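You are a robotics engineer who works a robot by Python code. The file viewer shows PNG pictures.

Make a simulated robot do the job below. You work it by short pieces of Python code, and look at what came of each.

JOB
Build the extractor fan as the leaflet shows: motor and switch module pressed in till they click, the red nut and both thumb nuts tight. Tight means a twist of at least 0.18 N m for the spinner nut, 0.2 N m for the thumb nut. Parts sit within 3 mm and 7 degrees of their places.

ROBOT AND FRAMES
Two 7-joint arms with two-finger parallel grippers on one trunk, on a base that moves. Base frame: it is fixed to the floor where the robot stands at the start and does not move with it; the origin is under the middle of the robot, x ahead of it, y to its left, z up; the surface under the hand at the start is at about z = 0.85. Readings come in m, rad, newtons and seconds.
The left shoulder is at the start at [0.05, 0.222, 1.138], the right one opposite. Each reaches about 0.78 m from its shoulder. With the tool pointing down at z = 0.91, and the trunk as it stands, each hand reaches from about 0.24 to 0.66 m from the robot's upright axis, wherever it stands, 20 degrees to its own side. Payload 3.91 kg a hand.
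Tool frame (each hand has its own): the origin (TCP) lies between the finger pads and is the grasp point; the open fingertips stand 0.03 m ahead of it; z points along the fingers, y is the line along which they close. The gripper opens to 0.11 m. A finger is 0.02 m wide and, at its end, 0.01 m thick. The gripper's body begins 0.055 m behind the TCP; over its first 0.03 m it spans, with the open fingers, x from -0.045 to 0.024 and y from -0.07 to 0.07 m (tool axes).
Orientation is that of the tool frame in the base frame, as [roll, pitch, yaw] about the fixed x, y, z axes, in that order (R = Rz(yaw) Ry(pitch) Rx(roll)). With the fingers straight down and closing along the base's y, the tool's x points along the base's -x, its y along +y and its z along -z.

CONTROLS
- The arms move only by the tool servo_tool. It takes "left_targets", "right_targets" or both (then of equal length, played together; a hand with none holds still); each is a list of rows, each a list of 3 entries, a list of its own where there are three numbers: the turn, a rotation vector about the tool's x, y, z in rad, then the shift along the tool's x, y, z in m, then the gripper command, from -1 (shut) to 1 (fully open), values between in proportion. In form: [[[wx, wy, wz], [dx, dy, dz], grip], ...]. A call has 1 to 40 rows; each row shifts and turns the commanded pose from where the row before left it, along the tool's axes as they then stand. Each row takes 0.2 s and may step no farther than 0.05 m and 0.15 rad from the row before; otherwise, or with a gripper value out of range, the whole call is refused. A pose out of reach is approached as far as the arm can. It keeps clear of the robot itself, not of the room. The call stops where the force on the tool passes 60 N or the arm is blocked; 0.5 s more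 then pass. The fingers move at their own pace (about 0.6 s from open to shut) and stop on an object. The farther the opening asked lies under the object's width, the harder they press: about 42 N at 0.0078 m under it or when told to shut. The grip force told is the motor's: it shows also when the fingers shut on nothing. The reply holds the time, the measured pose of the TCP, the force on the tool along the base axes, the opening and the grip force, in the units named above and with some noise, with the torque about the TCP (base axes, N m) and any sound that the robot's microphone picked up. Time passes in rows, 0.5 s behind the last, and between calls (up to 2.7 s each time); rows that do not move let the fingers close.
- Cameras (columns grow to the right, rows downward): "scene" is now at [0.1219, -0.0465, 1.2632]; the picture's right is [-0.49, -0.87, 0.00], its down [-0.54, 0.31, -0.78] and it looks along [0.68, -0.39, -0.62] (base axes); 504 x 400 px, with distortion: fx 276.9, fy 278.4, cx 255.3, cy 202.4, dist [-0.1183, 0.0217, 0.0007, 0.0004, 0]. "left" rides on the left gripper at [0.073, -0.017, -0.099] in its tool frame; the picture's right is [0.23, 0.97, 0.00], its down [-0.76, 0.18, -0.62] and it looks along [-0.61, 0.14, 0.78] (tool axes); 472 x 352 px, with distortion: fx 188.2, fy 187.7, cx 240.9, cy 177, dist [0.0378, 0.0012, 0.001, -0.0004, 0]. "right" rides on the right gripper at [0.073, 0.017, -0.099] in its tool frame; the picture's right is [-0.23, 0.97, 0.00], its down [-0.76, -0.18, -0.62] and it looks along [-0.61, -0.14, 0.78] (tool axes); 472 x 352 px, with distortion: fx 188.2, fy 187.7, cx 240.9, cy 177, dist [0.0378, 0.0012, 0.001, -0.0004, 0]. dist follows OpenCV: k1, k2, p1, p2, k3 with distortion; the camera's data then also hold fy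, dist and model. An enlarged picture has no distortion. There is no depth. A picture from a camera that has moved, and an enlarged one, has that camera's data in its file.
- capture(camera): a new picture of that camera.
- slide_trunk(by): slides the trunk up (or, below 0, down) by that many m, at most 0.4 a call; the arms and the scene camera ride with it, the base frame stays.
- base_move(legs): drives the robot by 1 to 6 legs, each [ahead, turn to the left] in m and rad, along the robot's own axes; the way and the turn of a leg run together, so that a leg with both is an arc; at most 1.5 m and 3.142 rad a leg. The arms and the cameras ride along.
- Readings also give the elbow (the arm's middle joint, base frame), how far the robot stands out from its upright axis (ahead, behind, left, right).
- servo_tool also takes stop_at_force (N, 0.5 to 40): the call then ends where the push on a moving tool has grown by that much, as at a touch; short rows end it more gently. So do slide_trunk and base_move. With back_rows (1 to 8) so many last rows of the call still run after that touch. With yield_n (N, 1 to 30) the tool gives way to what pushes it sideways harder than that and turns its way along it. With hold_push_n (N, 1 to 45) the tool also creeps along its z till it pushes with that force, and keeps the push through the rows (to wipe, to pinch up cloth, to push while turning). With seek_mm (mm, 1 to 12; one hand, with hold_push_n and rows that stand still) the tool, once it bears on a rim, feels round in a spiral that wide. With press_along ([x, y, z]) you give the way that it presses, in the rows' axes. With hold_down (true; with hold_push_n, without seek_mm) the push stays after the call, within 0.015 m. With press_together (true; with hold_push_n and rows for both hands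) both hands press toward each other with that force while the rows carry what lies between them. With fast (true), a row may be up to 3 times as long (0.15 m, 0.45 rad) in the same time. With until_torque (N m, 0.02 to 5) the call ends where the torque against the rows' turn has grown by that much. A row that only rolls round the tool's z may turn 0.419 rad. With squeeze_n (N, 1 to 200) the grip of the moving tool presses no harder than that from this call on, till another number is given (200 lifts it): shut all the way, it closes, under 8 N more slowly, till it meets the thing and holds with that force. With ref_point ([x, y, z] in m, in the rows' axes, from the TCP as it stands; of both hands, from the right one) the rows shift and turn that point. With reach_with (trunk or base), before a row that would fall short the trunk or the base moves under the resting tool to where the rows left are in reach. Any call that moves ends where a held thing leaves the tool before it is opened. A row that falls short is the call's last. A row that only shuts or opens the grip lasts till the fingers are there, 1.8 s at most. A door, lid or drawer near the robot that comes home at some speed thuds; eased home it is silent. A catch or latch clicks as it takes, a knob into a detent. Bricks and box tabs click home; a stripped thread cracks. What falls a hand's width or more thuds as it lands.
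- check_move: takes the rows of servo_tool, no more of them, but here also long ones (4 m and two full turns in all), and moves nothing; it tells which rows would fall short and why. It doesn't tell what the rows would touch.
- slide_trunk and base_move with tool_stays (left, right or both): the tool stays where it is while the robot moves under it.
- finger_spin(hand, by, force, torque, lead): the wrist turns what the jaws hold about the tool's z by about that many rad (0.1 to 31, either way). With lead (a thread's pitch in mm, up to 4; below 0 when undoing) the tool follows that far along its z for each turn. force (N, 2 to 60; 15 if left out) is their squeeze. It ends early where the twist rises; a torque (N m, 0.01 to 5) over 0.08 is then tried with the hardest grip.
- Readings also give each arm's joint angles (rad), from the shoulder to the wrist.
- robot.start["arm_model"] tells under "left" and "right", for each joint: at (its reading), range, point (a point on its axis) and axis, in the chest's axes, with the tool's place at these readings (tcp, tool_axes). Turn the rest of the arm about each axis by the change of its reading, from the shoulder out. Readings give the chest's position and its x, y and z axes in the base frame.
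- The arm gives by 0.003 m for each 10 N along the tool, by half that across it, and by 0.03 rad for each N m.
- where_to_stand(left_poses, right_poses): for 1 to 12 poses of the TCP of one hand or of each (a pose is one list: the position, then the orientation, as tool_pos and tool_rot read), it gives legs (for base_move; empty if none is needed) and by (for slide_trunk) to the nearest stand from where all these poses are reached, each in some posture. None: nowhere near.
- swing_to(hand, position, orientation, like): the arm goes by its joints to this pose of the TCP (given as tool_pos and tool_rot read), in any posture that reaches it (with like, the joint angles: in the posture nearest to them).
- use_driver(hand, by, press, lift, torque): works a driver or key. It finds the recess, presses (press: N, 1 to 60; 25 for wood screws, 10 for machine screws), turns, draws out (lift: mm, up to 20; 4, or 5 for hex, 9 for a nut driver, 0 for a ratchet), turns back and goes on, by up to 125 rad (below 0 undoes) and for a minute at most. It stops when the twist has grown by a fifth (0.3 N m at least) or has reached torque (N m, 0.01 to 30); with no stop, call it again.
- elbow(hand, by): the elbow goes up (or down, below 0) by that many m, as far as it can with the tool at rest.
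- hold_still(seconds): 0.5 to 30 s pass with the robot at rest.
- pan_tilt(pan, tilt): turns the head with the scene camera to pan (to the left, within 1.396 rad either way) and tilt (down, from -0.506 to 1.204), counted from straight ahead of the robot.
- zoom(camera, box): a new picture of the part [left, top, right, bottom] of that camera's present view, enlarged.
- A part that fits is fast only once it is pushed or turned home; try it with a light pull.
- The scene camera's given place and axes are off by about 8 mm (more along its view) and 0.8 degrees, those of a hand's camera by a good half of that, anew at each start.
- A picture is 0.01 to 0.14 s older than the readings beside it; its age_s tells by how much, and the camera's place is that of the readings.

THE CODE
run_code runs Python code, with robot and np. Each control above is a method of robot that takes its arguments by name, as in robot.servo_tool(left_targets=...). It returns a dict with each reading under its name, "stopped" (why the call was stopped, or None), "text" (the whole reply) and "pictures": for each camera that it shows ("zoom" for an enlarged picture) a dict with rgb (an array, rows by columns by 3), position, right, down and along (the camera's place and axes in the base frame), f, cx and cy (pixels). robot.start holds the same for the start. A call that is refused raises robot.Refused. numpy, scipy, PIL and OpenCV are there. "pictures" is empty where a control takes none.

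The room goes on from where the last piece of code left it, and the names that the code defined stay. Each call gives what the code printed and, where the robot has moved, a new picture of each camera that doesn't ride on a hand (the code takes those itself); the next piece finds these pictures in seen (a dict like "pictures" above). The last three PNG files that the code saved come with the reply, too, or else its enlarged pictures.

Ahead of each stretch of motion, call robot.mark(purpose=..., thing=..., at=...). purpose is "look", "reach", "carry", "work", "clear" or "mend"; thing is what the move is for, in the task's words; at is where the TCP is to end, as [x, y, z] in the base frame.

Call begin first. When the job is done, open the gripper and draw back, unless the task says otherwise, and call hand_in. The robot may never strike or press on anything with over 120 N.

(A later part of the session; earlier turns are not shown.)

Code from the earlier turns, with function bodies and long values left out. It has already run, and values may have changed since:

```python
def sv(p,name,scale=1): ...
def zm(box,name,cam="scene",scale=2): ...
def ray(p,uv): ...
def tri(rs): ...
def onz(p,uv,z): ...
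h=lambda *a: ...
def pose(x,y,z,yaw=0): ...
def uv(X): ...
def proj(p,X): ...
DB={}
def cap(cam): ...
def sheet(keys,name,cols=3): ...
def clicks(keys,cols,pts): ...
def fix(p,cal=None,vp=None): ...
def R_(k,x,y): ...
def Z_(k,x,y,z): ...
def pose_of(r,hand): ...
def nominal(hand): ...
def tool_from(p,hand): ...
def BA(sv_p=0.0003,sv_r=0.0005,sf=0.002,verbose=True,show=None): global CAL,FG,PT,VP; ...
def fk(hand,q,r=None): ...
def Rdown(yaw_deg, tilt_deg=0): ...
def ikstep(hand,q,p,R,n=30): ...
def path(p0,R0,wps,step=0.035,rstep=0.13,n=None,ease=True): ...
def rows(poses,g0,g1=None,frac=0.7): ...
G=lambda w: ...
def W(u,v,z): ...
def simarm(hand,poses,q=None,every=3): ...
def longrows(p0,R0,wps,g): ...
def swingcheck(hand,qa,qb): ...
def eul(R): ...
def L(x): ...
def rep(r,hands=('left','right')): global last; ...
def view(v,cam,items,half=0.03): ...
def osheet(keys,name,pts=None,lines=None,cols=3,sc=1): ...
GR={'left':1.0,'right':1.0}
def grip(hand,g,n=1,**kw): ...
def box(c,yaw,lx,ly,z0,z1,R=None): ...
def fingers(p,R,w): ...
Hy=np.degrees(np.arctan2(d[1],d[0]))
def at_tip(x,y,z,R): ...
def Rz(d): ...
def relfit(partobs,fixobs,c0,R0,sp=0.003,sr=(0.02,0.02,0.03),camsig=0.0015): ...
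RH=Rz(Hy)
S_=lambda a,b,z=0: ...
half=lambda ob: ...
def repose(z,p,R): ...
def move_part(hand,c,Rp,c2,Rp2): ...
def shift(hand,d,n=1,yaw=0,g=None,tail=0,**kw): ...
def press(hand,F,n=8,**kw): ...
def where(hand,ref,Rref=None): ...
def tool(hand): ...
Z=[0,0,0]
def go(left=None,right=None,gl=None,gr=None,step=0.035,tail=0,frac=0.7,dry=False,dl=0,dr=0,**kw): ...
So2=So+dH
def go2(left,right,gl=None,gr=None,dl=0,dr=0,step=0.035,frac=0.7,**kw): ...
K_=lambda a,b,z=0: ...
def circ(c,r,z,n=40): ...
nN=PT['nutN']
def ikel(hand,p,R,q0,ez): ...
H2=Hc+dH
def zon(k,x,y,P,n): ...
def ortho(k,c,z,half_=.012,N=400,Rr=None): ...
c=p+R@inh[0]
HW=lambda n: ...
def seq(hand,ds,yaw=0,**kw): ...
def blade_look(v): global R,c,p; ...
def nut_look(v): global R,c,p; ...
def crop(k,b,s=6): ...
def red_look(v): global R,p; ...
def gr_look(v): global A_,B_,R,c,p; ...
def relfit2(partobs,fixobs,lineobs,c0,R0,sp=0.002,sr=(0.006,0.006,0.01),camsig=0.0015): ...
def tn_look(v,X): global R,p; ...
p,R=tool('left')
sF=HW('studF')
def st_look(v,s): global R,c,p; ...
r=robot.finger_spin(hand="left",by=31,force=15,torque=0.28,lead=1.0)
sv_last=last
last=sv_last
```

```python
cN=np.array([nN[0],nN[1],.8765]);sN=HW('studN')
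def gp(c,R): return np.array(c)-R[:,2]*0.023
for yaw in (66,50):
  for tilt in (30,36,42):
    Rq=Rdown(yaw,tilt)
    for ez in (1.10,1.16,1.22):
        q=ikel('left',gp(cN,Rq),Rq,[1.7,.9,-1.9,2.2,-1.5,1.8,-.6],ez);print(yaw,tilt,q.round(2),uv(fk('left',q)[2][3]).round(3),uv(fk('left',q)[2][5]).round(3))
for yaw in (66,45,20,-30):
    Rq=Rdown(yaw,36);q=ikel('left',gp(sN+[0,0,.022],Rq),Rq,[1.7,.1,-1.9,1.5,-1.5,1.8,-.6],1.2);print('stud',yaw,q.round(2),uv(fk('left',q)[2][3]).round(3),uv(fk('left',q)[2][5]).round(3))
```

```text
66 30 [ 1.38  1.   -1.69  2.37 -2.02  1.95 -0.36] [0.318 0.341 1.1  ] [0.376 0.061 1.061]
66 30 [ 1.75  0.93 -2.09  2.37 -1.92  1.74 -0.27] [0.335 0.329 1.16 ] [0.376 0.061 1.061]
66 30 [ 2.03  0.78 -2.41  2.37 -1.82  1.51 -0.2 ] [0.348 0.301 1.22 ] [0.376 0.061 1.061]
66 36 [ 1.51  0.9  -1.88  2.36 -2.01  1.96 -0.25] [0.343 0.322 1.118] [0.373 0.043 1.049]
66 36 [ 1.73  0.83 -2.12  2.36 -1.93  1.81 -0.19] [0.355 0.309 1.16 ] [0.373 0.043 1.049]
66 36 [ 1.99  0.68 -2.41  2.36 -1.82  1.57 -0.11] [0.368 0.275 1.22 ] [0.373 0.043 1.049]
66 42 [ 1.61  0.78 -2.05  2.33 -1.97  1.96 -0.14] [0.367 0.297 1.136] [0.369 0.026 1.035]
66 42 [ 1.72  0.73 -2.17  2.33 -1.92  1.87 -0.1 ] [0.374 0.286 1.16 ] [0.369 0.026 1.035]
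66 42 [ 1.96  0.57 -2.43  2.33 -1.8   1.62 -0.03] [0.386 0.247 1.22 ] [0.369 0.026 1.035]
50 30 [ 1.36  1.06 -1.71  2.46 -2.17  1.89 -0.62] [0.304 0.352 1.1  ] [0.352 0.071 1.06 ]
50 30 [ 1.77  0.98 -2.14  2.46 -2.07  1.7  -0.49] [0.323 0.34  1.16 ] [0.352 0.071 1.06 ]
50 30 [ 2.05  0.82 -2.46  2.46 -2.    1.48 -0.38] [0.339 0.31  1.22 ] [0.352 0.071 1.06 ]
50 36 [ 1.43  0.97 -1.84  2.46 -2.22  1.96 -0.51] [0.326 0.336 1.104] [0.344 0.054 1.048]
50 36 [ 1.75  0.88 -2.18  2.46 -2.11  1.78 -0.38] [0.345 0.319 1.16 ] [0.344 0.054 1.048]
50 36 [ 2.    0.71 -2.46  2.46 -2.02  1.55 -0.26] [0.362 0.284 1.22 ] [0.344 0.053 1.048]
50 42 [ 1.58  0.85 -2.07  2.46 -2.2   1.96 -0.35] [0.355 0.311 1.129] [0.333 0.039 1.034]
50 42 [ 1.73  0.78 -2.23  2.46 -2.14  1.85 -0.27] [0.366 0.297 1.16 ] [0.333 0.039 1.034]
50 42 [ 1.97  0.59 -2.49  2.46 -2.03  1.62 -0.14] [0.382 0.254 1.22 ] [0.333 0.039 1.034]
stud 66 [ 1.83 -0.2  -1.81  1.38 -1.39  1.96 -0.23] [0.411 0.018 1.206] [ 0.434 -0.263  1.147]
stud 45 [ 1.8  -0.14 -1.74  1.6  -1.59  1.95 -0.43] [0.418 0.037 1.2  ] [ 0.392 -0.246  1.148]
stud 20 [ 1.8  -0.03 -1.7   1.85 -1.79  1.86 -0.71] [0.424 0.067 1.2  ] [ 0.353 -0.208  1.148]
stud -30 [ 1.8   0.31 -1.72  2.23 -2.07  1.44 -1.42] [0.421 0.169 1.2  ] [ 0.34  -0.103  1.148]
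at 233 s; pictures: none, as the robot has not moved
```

```python
Rq=Rdown(70,37);gN=gp(cN,Rq);Rs2=Rdown(58,37)
p,R=tool('left')
def by_tip(u,v,z,R): return (W(u,v,z)-R[:,2]*.03,R)
wpL=[(p+[0,0,.032],R),by_tip(.56,.05,.985,Rdown(67,12)),by_tip(.44,.14,.965,Rdown(69,32)),(gN+[0,0,.035],Rq)]
HBx=np.array([[x,y,z] for x in (-.024,.024) for y in (-.05,.05) for z in (-.055,-.1)]+[[.088,y,-.09] for y in (-.04,0)]+[[.1,y,-.119] for y in (-.04,0)]+[[x,y,.03] for x in (-.01,.01) for y in (-.03,.03)])
def clear_h(pp,RR):
    X=(pp+HBx@RR.T-H2)@RH
    d=np.linalg.norm(np.maximum(np.c_[abs(X[:,0])-.1,abs(X[:,1])-.1,X[:,2]],0),axis=1)
    d2=np.linalg.norm(np.maximum(np.c_[np.hypot(X[:,0],X[:,1])-.083,X[:,2]-.016],0),axis=1)
    d3=np.linalg.norm(np.maximum(np.c_[np.hypot(X[:,0],X[:,1])-.02,X[:,2]-.032],0),axis=1)
    return np.minimum(np.minimum(d,d2),d3).min()
ps=path(p,R,wpL)+[(gN,Rq)]
print(np.round([clear_h(*a) for a in ps],3));q=simarm('left',ps,every=2)
tS=gp(sN+[0,0,.0145+.008],Rs2)
wp2=[(gN+W(0,-.012,.05),Rq),by_tip(.395,.04,.975,Rq),(tS+W(-.012,.025,.018),Rs2),(tS,Rs2)]
ps2=path(gN,Rq,wp2);print(np.round([clear_h(*a) for a in ps2],3));simarm('left',ps2,q,every=2)
print(robot.check_move(left_targets=rows(ps+ps2[1:],GR['left']))['text'])
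```

```text
[0.005 0.021 0.034 0.035 0.043 0.049 0.059 0.07  0.082 0.074 0.061 0.04  0.035 0.031]
0 [ 1.57  0.42 -1.45  1.2  -1.62  1.69 -0.95] elbow uv [0.42  0.2   1.139] 0.0
2 [ 1.63  0.41 -1.44  1.19 -1.6   1.76 -0.95] elbow uv [0.42  0.197 1.156] 0.0
4 [ 1.66  0.57 -1.48  1.58 -1.62  1.85 -0.73] elbow uv [0.401 0.243 1.16 ] 0.0
6 [ 1.68  0.7  -1.52  1.88 -1.64  1.95 -0.56] elbow uv [0.382 0.275 1.162] 0.0
8 [ 1.77  0.8  -1.69  2.13 -1.63  1.98 -0.41] elbow uv [0.361 0.299 1.178] 0.0001
10 [ 1.78  0.86 -1.84  2.3  -1.69  1.98 -0.27] elbow uv [0.35  0.312 1.175] 0.0001
12 [ 1.7   0.87 -1.94  2.36 -1.82  1.96 -0.19] elbow uv [0.349 0.316 1.155] 0.0
13 [ 1.62  0.85 -2.    2.32 -1.92  1.9  -0.16] elbow uv [0.355 0.311 1.138] 0.0
[0.031 0.031 0.039 0.054 0.069 0.052 0.045 0.044 0.041 0.032 0.032 0.034 0.03  0.026]
0 [ 1.62  0.85 -2.    2.32 -1.92  1.9  -0.16] elbow uv [0.355 0.311 1.138] 0.0
2 [ 1.71  0.84 -1.91  2.35 -1.78  1.98 -0.16] elbow uv [0.355 0.309 1.159] 0.0
4 [ 1.83  0.67 -1.87  2.32 -1.54  1.98 -0.05] elbow uv [0.381 0.268 1.194] 0.0001
6 [ 1.87  0.41 -1.8   2.18 -1.37  1.98  0.06] elbow uv [0.409 0.198 1.214] 0.0001
8 [ 1.88  0.2  -1.77  1.99 -1.35  1.98 -0.01] elbow uv [0.42  0.138 1.221] 0.0001
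10 [ 1.88  0.01 -1.76  1.75 -1.38  1.98 -0.15] elbow uv [0.419 0.079 1.224] 0.0001
12 [ 1.86 -0.16 -1.78  1.52 -1.44  1.97 -0.28] elbow uv [0.413 0.032 1.215] 0.0
13 [ 1.84 -0.19 -1.8   1.45 -1.46  1.95 -0.31] elbow uv [0.412 0.021 1.207] 0.0
every row is in reach
at 233 s; pictures: scene
```

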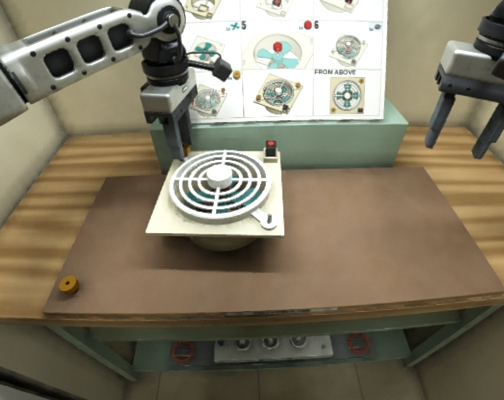

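```python
robot.mark(purpose="reach",thing="second thumb nut",at=L(gN))
r=go2(wpL,[(W(.55,-.49,1.06),Rdown(-35))],gl=G(.044),dr=3);print(wpL[-1][0],Rq[:,2])
def tn2(v):
    global p,R
    p,R=tool('left')
    ks=view('L'+v,'left',dict(nut=nN-[0,0,.005]),0.035)+view('S'+v,'scene',dict(nut=nN,A=sF),0.02)
    osheet(ks,'a.png',[nN,sF+[0,0,.0045]],[circ(nN,.013,.882)]+fingers(p,R,last['left_opening']+.001),3)
tn2('45')
```

```text
t 235.4 stopped None ["left joints allow a turn about the tool's z of: [2.793, -3.142]", "right joints allow a turn about the tool's z of: [5.236, -0.524]"] chest z 1.1361
  left tcp [0.4191 0.0636 0.9317] read [0.4205, 0.0639, 0.9311] z [ 0.2066  0.5649 -0.7989] yaw 69.91 
    F [-0.2, 0.3, 0.2] M [0.02, -0.03, 0.01] open 0.0433 0.2 q [1.963, 0.773, -2.224, 2.36, -1.728, 1.756, -0.143] elb [0.353 0.292 1.211]
     left joints allow a turn about the tool's z of [2.793, -3.142]
  right tcp [ 0.4302 -0.5959  1.0608] read [0.4313, -0.5968, 1.0592] z [ 0.0034  0.0021 -1.    ] yaw -34.98 
    F [0.5, -0.2, 0.1] M [0.01, -0.02, 0.02] open 0.0555 0.0 q [1.738, 0.99, -1.438, 1.417, -1.517, 1.85, -2.344] elb [ 0.286 -0.582  1.168]
     right joints allow a turn about the tool's z of [5.236, -0.524]
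[0.4195 0.0639 0.9299] [ 0.2058  0.5655 -0.7986]
at 235 s; pictures: scene, a.png
```

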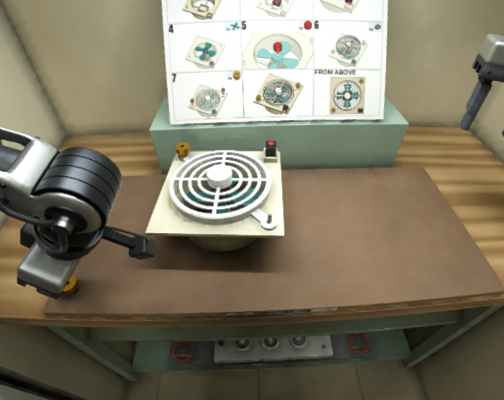

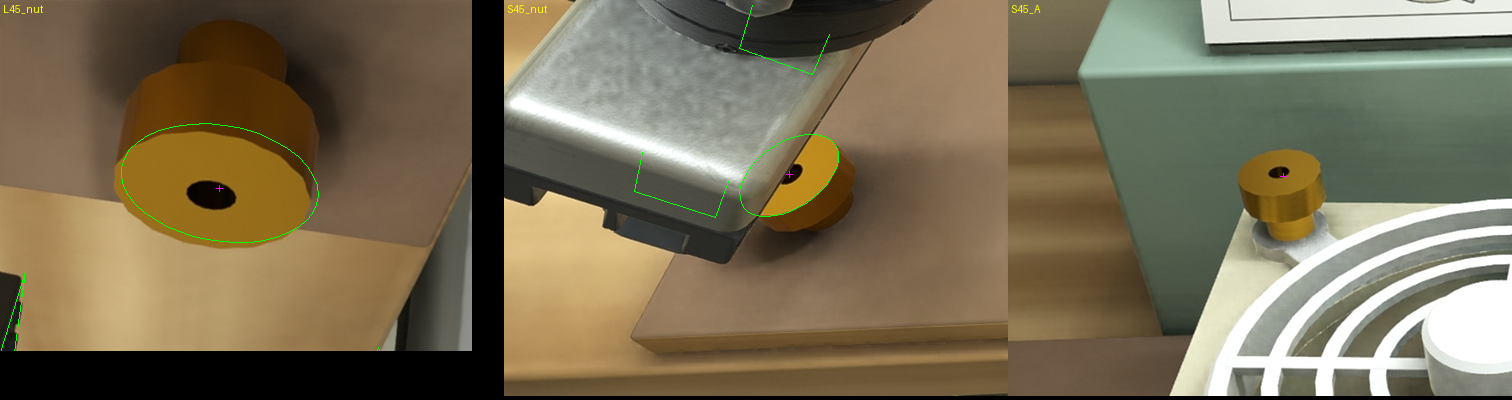

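```python
t=gN+R@[-.0008,-.001,0]+[0,0,.0003]
r=go(left=[(t,Rq)],step=.015);print(t)
tn2('46')
```

```text
t 236.4 stopped None ["left joints allow a turn about the tool's z of: [2.967, -3.142]"] chest z 1.1361
  left tcp [0.4213 0.0633 0.8941] read [0.4217, 0.0651, 0.8927] z [ 0.2061  0.5668 -0.7977] yaw 69.91 
    F [-0.5, -1.1, 0.5] M [-0.01, -0.02, 0.0] open 0.0433 0.0 q [1.859, 0.742, -2.271, 2.313, -1.831, 1.703, -0.108] elb [0.369 0.292 1.188]
     left joints allow a turn about the tool's z of [2.967, -3.142]
[0.4206 0.0642 0.8956]
at 236 s; pictures: scene, a.png
```

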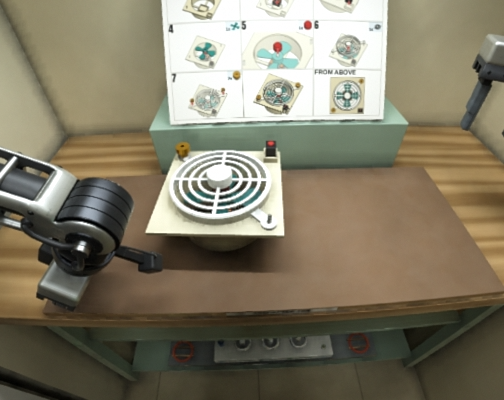

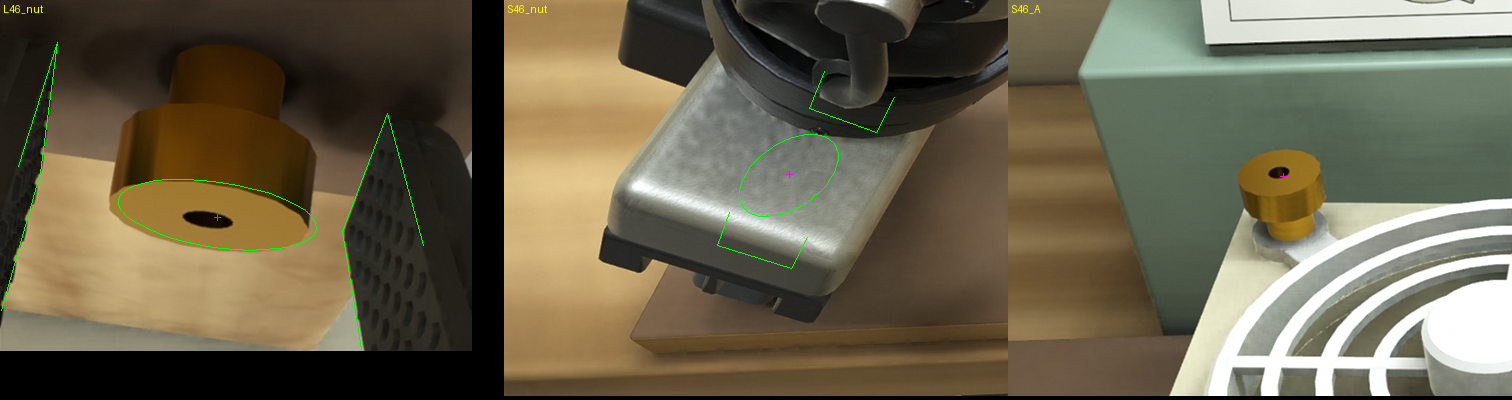

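```python
r=robot.servo_tool(left_targets=[[Z,[-.0003,.0006,-.0004],G(.034)],[Z,Z,-1]]);GR['left']=-1;rep(r,['left'])
tn2('47');sv(DB['L47_nut'],'b.png',2)
print(R.T@(nN-p))
```

```text
t 237.4 stopped None ["left joints allow a turn about the tool's z of: [2.967, -3.142]"] chest z 1.1361
  left tcp [0.4206 0.0638 0.8941] read [0.4217, 0.0644, 0.8954] z [ 0.2067  0.5644 -0.7992] yaw 69.81 
    F [0.3, -0.3, 0.3] M [0.0, -0.02, -0.01] open 0.0249 42.9 q [1.859, 0.744, -2.271, 2.318, -1.833, 1.705, -0.105] elb [0.369 0.292 1.188]
     left joints allow a turn about the tool's z of [2.967, -3.142]
[-0.0036  0.0011  0.0179]
at 237 s; pictures: scene, a.png, b.png
```

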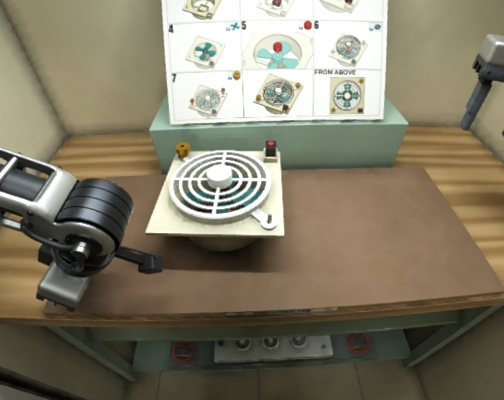

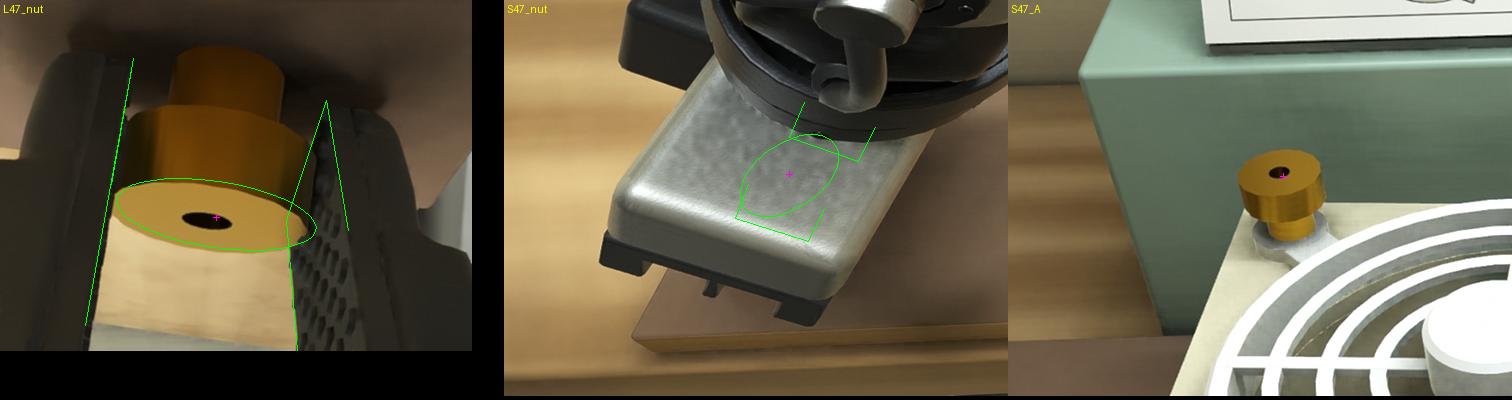

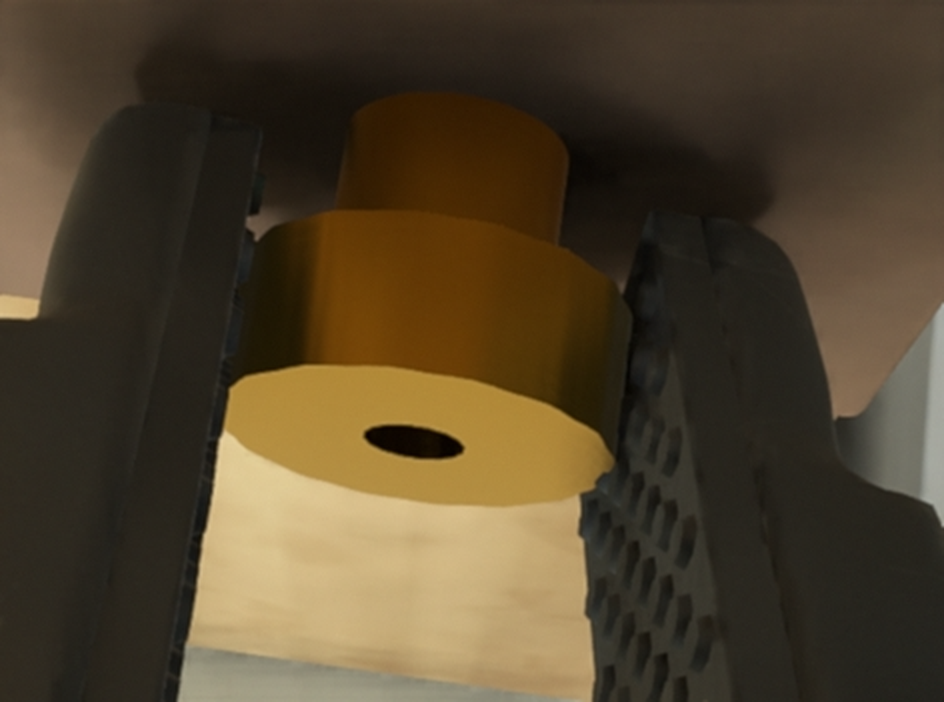

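```python
p,R=tool('left');inh=(np.array([-.004,0,.0176])+R.T@[0,0,-.02],R.T@Rz(Hy+12))
view('S47','scene',dict(studN=sN),0.02)
tS=sN+[0,0,.009]-Rs2@inh[0]
wp2=[(p+W(0,-.012,.05),R),by_tip(.395,.04,.975,Rq),(tS+W(-.012,.025,.016),Rs2),(tS,Rs2)]
robot.mark(purpose="carry",thing="second thumb nut",at=L(tS-[0,0,.019]))
r=go(left=wp2,tail=1);where('left',sN)
def st2(v):
    global p,R,c
    p,R=tool('left');c=p+R@inh[0]
    ks=view('L'+v,'left',dict(nut=c+[0,0,-.002]),0.045)+view('S'+v,'scene',dict(nut=sN),0.02)
    pts=[c+[0,0,.02],sN,sN-[0,0,.0155]]+[HW(n) for n in ('cFL','cNR')];ln=[circ(c,.008,c[2])]
    osheet(ks[:1],'a.png',pts,ln,1,2);osheet(ks[1:],'b.png',pts,ln+fingers(p,R,last['left_opening']+.001),1,2)
st2('48');osheet(['S47_studN'],'c.png',[sN,HW('cNR')],None,1,2)
```

```text
t 240.5 stopped None ["left joints allow a turn about the tool's z of: [2.618, -2.094]"] chest z 1.1357
  left tcp [ 0.4124 -0.2453  0.9935] read [0.4129, -0.2454, 0.9943] z [ 0.3158  0.5164 -0.796 ] yaw 58.35 
    F [0.4, -0.5, -0.3] M [-0.04, -0.01, 0.0] open 0.0249 42.8 q [2.018, -0.25, -1.977, 1.454, -1.257, 1.768, -0.346] elb [0.392 0.005 1.251]
     left joints allow a turn about the tool's z of [2.618, -2.094]
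part at [0.6  2.4  8.75] [ 0.31 -0.07  0.54]
at 241 s; pictures: scene, a.png, b.png, c.png
```

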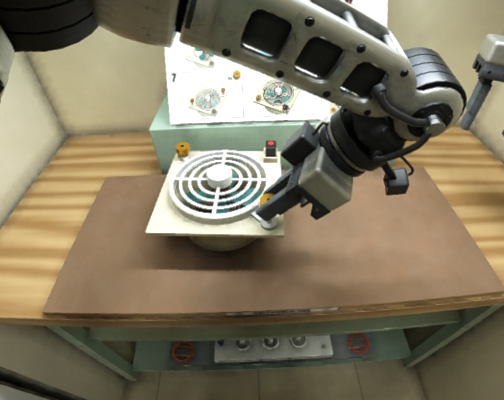

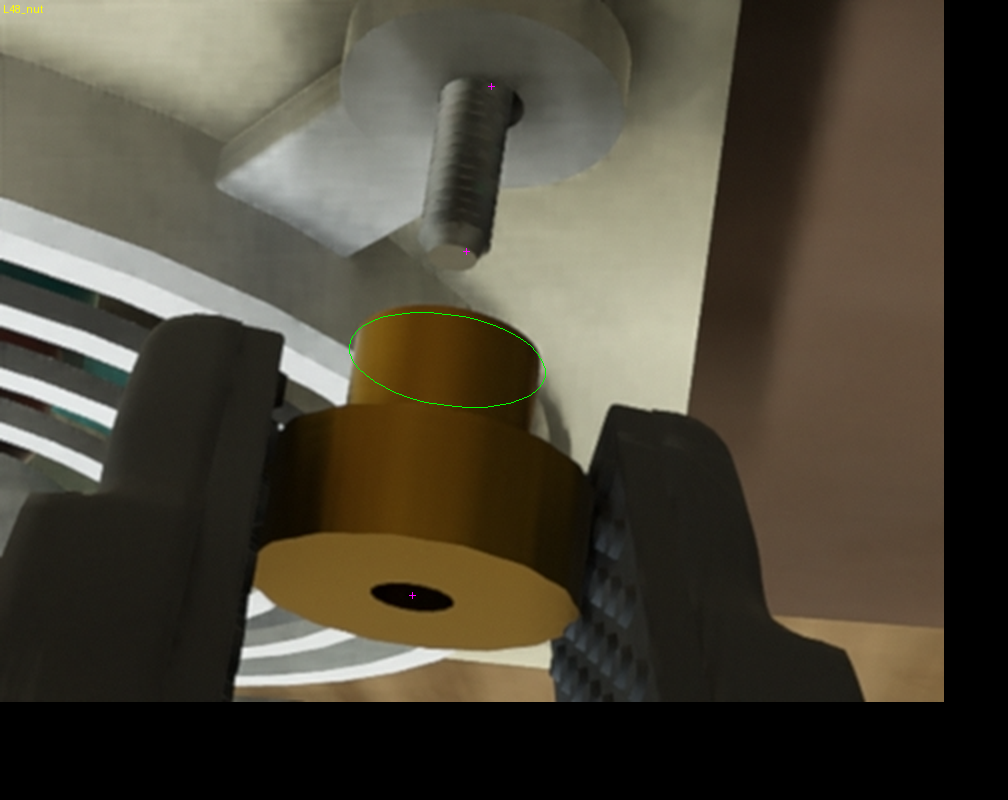

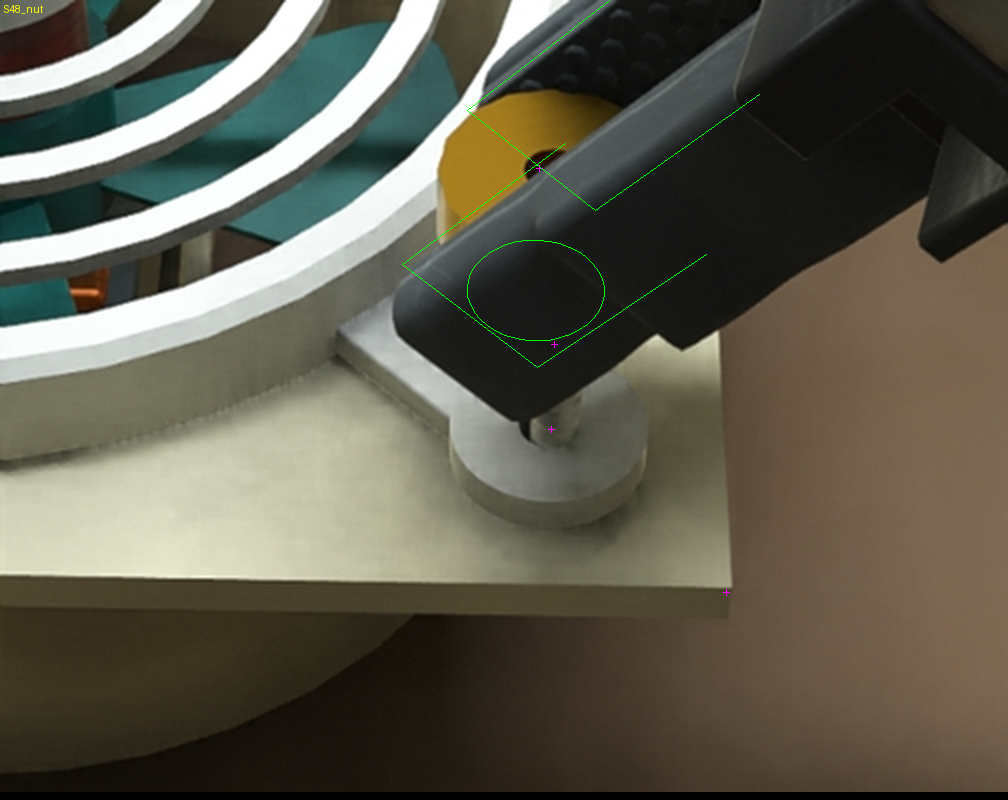

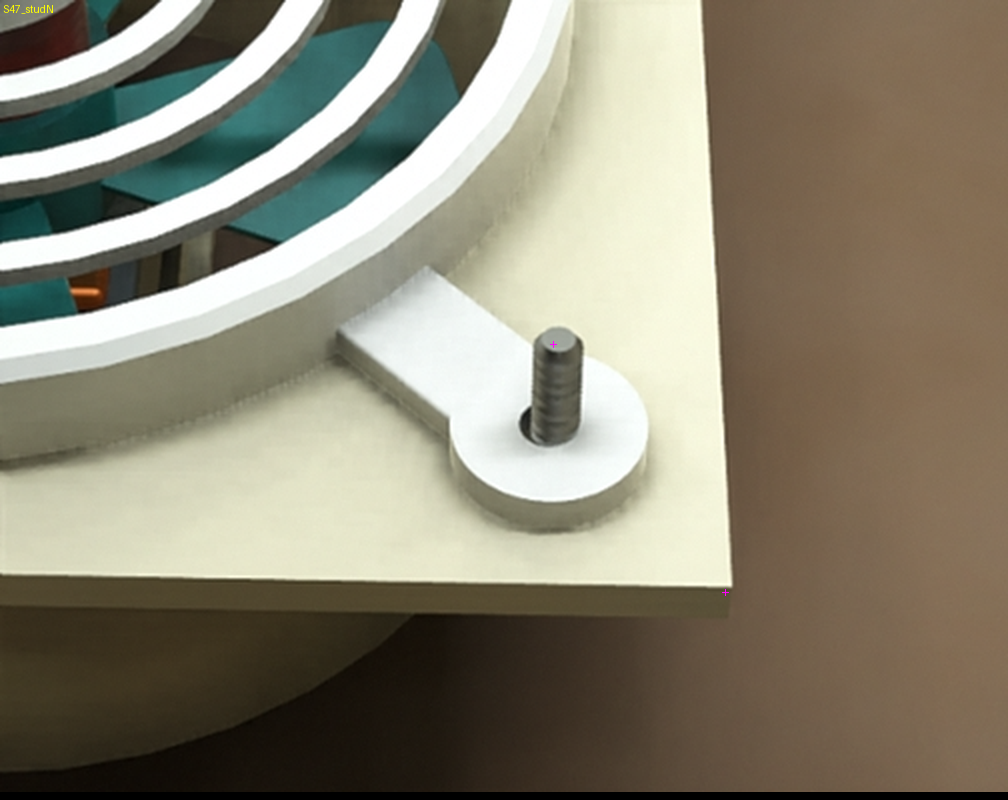

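```python
sN2=Z_('S47_studN',558.5/2,340.5/2,sN[2]);print((sN2-sN)*1000);sN=sN2
po=half([('L48_nut',[0,0,.02],412,597),('S48_nut',[0,0,.02],552,170)])
fo=half([('L48_nut',sN,451,258),('S48_nut',sN,558.5,340.5)])
c2,_=relfit2(po,fo,[],c,RH,sr=(.002,.002,.002));print(RH.T@(c2-sN)*1000)
d=sN+[0,0,.003]-c2
r=shift('left',d,2,tail=1);where('left',sN)
st2('49')
```

```text
[ 0.4091 -0.726   0.    ]
res [-0.3  0.3 -0.   0.6  0.4 -0.3  0.1 -0.4]
c [ 0.4187 -0.2346  0.9619] [0.2722 0.2826 0.3214] rot deg [ 0.0014 -0.0011  0.    ] [0.1146 0.1146 0.1146] views ['L48', 'S48'] [-0.9  -0.88 -0.32  0.19  1.53 -0.1  -0.1  -0.04 -0.1  -0.02 -0.05  0.  ]
[-0.5846  1.528   8.7473]
t 241.2 stopped None ["left joints allow a turn about the tool's z of: [2.618, -1.92]"] chest z 1.1357
  left tcp [ 0.4117 -0.2466  0.987 ] read [0.4127, -0.2469, 0.9868] z [ 0.3138  0.5163 -0.7968] yaw 58.48 
    F [-1.0, -1.1, -0.5] M [0.0, -0.01, -0.03] open 0.0249 42.0 q [2.002, -0.26, -1.986, 1.442, -1.264, 1.761, -0.344] elb [0.391 0.003 1.245]
     left joints allow a turn about the tool's z of [2.618, -1.92]
part at [-0.31  1.47  2.17] [ 0.25 -0.01  0.66]
at 241 s; pictures: scene, a.png, b.png
```

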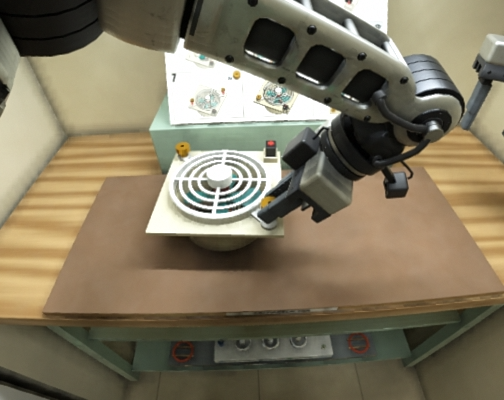

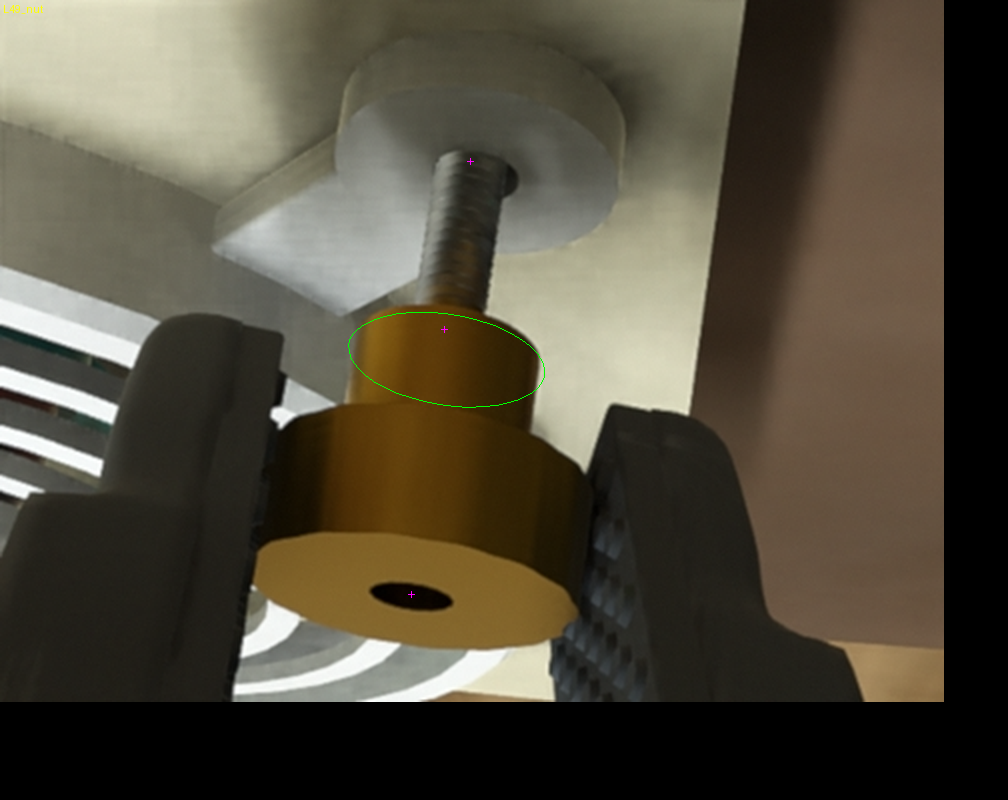

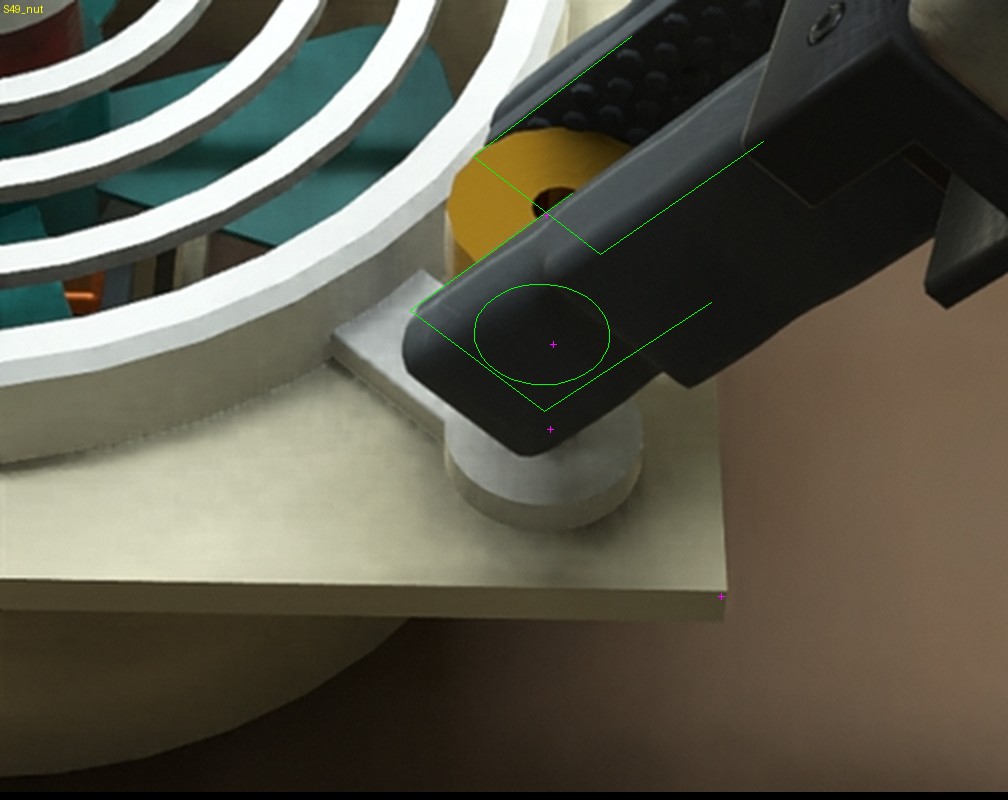

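```python
r=press('left',4,n=10);where('left',sN)
st2('50')
```

```text
t 243.5 stopped None ["left joints allow a turn about the tool's z of: [2.618, -2.094]"] chest z 1.1358
  left tcp [ 0.412  -0.2472  0.9749] read [0.413, -0.2473, 0.9749] z [ 0.3146  0.5164 -0.7965] yaw 58.46 
    F [-0.3, 0.1, 3.0] M [-0.01, -0.03, 0.02] open 0.0249 42.0 q [1.979, -0.269, -2.004, 1.442, -1.278, 1.744, -0.333] elb [0.395 0.001 1.241]
     left_mean force [-0.14, 0.18, -0.26]
     left joints allow a turn about the tool's z of [2.618, -2.094]
part at [ 0.13  0.98 -9.87] [ 0.27 -0.06  0.65]
at 244 s; pictures: scene, a.png, b.png
```

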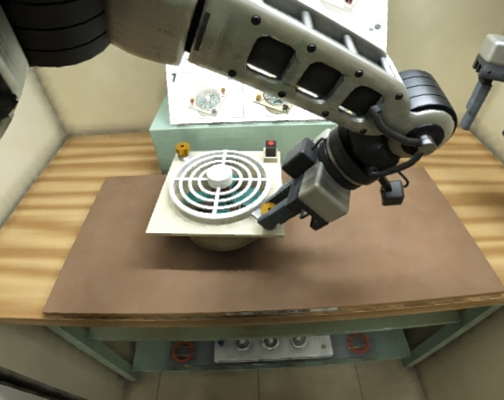

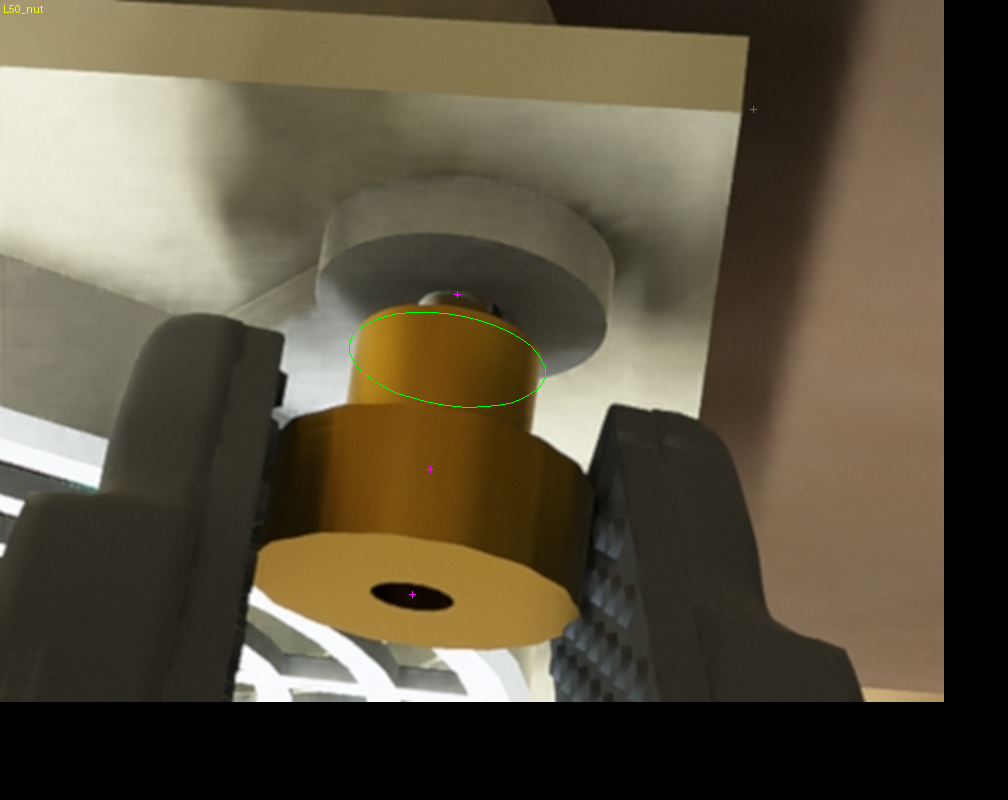

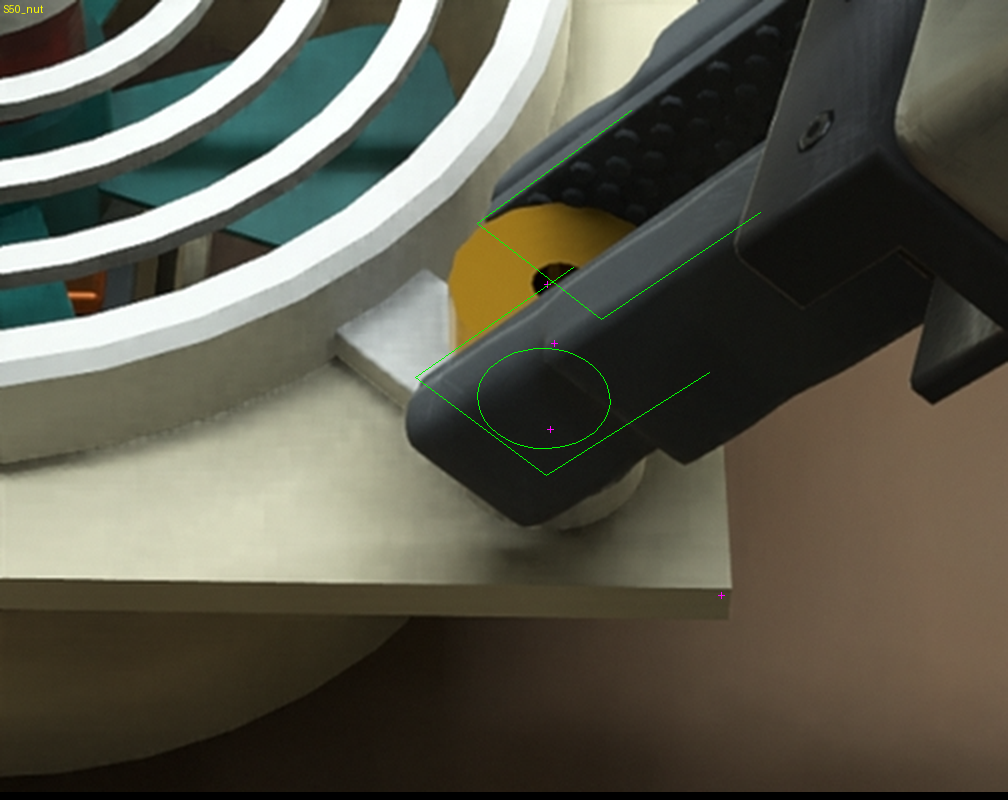

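```python
p,R=tool('left');c=p+R@inh[0];Ru=Rdown(58.4);tu=np.array([c[0],c[1]-.0003,.9838])
robot.mark(purpose="work",thing="second thumb nut",at=L(tu-[0,0,.004]))
rw=[[Z,L(R.T@[0,0,.0016]),G(.034)]]+rows(path(p,R,[(tu,Ru)]),G(.034))
r=robot.servo_tool(left_targets=rw);GR['left']=G(.034);rep(r,['left']);print(tu)
tn_look('51',sN+[0,0,.010])
```

```text
t 245.4 stopped None ["left joints allow a turn about the tool's z of: [2.618, -4.014]"] chest z 1.1357
  left tcp [ 0.4191 -0.2363  0.9861] read [0.4205, -0.2376, 0.986] z [ 0.0023 -0.0044 -1.    ] yaw 58.25 
    F [-0.4, 0.1, 0.2] M [0.01, -0.03, 0.0] open 0.0336 0.1 q [1.901, 0.213, -1.803, 1.73, -1.276, 1.367, -0.419] elb [0.416 0.14  1.228]
     left joints allow a turn about the tool's z of [2.618, -4.014]
[ 0.4192 -0.2356  0.9838]
at 245 s; pictures: scene, a.png
```

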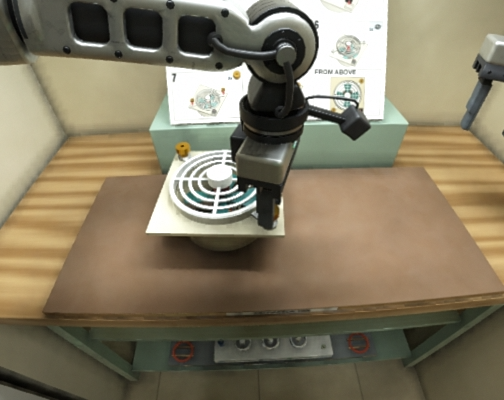

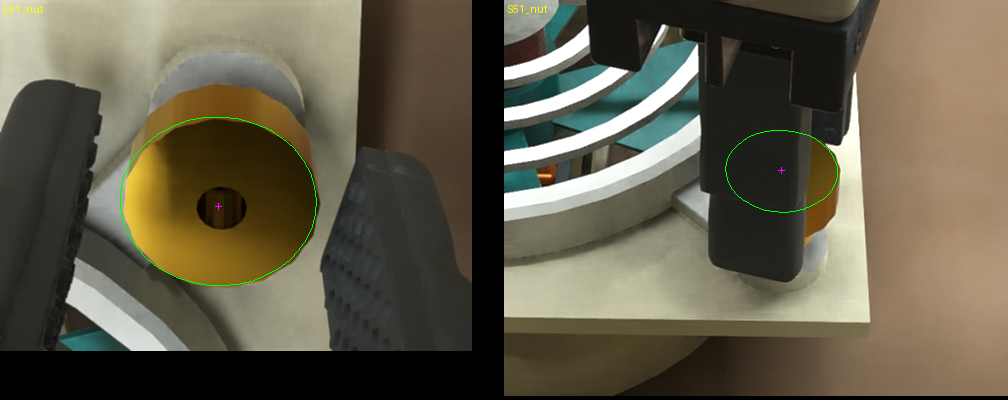

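```python
r=robot.finger_spin(hand="left",by=31,force=15,torque=0.28,lead=1.1);rep(r,['left'])
GR['left']=G(r['left_opening'])
tn_look('52',sN+[0,0,.005])
```

```text
t 315.7 stopped the twist at the wrist rose to the torque asked for ['fingers rolled: 26.721', 'strokes: 12', 'stopped: the twist at the wrist rose to the torque asked for'] chest z 1.1357
  left tcp [ 0.4189 -0.2368  0.9813] read [0.4206, -0.2376, 0.981] z [-0.0142 -0.0053 -0.9999] yaw 22.38 
    F [0.3, -0.5, 0.6] M [-0.04, 0.01, 0.04] open 0.0393 0.0 q [1.559, 0.229, -1.443, 1.721, -1.552, 1.689, -1.002] elb [0.429 0.144 1.135]
     left_mean force [-0.33, 0.08, -0.18]
at 316 s; pictures: scene, a.png
```

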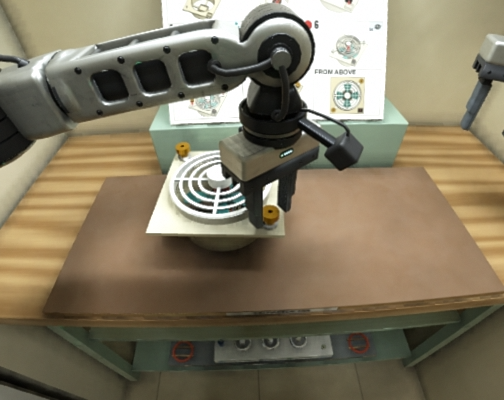

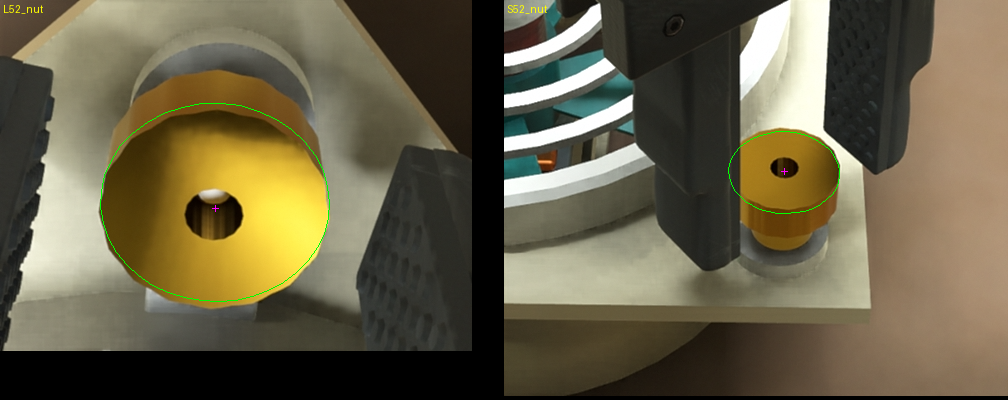

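```python
p,R=tool('left');end=W(.48,-.04,1.13)
robot.mark(purpose="clear",thing="finished fan",at=L(end))
r=go(left=[(p+[0,0,.045],R),(end,Rdown(10))],gl=G(.07),frac=1)
view('S53','scene',dict(all=H2),0.125);view('L53','left',dict(all=H2),0.13)
sv(DB['S53_all'],'a.png',2);sv(DB['L53_all'],'b.png',2)
ks=view('S53','scene',dict(A=sF,B=sN,sw=So2),0.02);sheet(ks,'c.png')
```

```text
t 317.5 stopped None ["left joints allow a turn about the tool's z of: [1.571, -5.061]"] chest z 1.1361
  left tcp [ 0.4579 -0.141   1.1301] read [0.458, -0.1414, 1.1297] z [ 0.0034 -0.     -1.    ] yaw 10.11 
    F [-0.2, -0.4, 0.5] M [-0.02, -0.04, -0.02] open 0.0701 0.1 q [2.004, 0.503, -1.497, 1.705, -1.152, 1.789, -1.449] elb [0.384 0.222 1.249]
     left joints allow a turn about the tool's z of [1.571, -5.061]
at 318 s; pictures: scene, a.png, b.png, c.png
```

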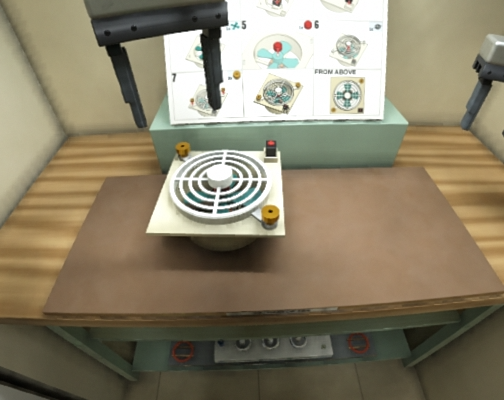

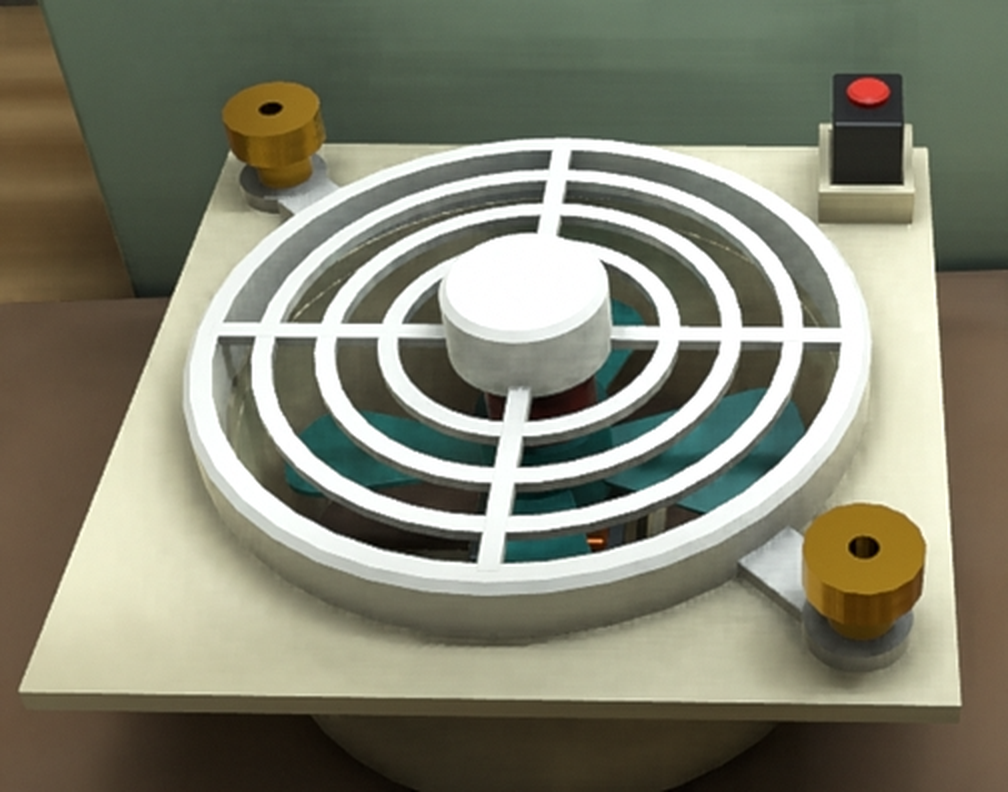

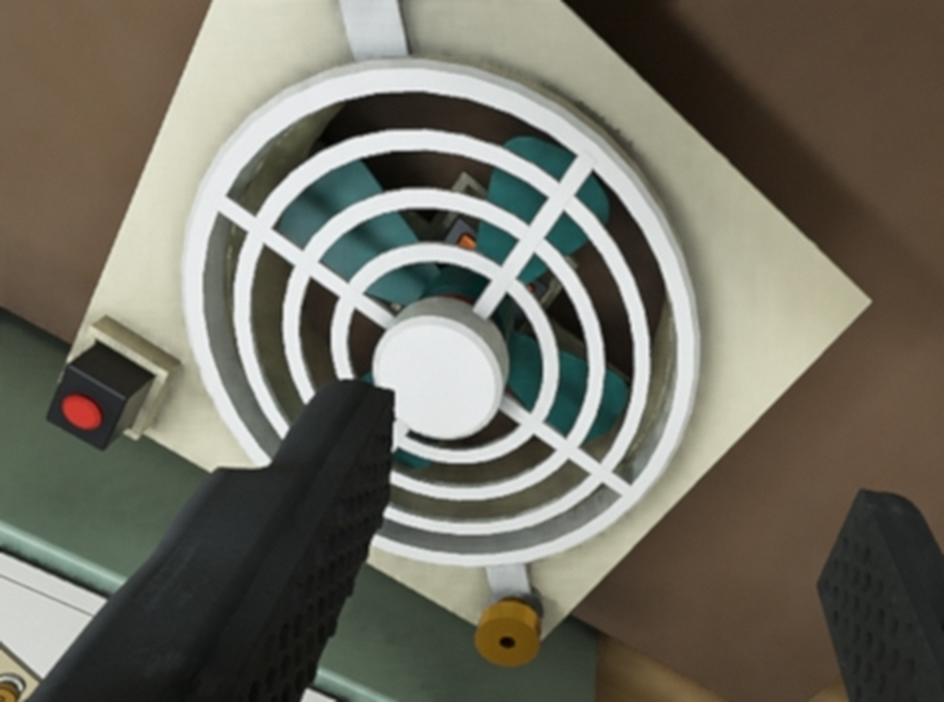

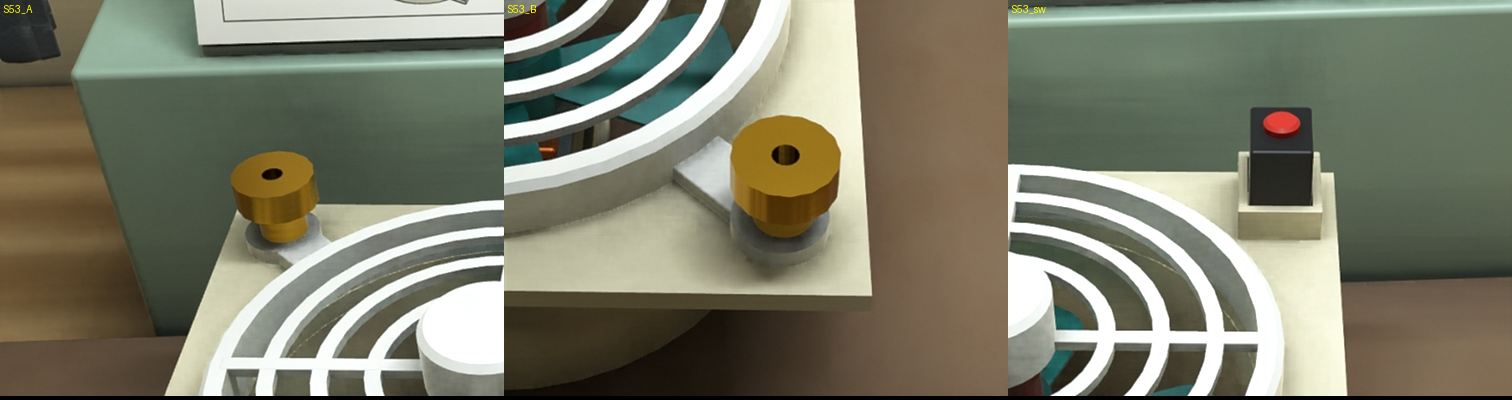

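Request:
hand_in()

```text
Handed in.
```

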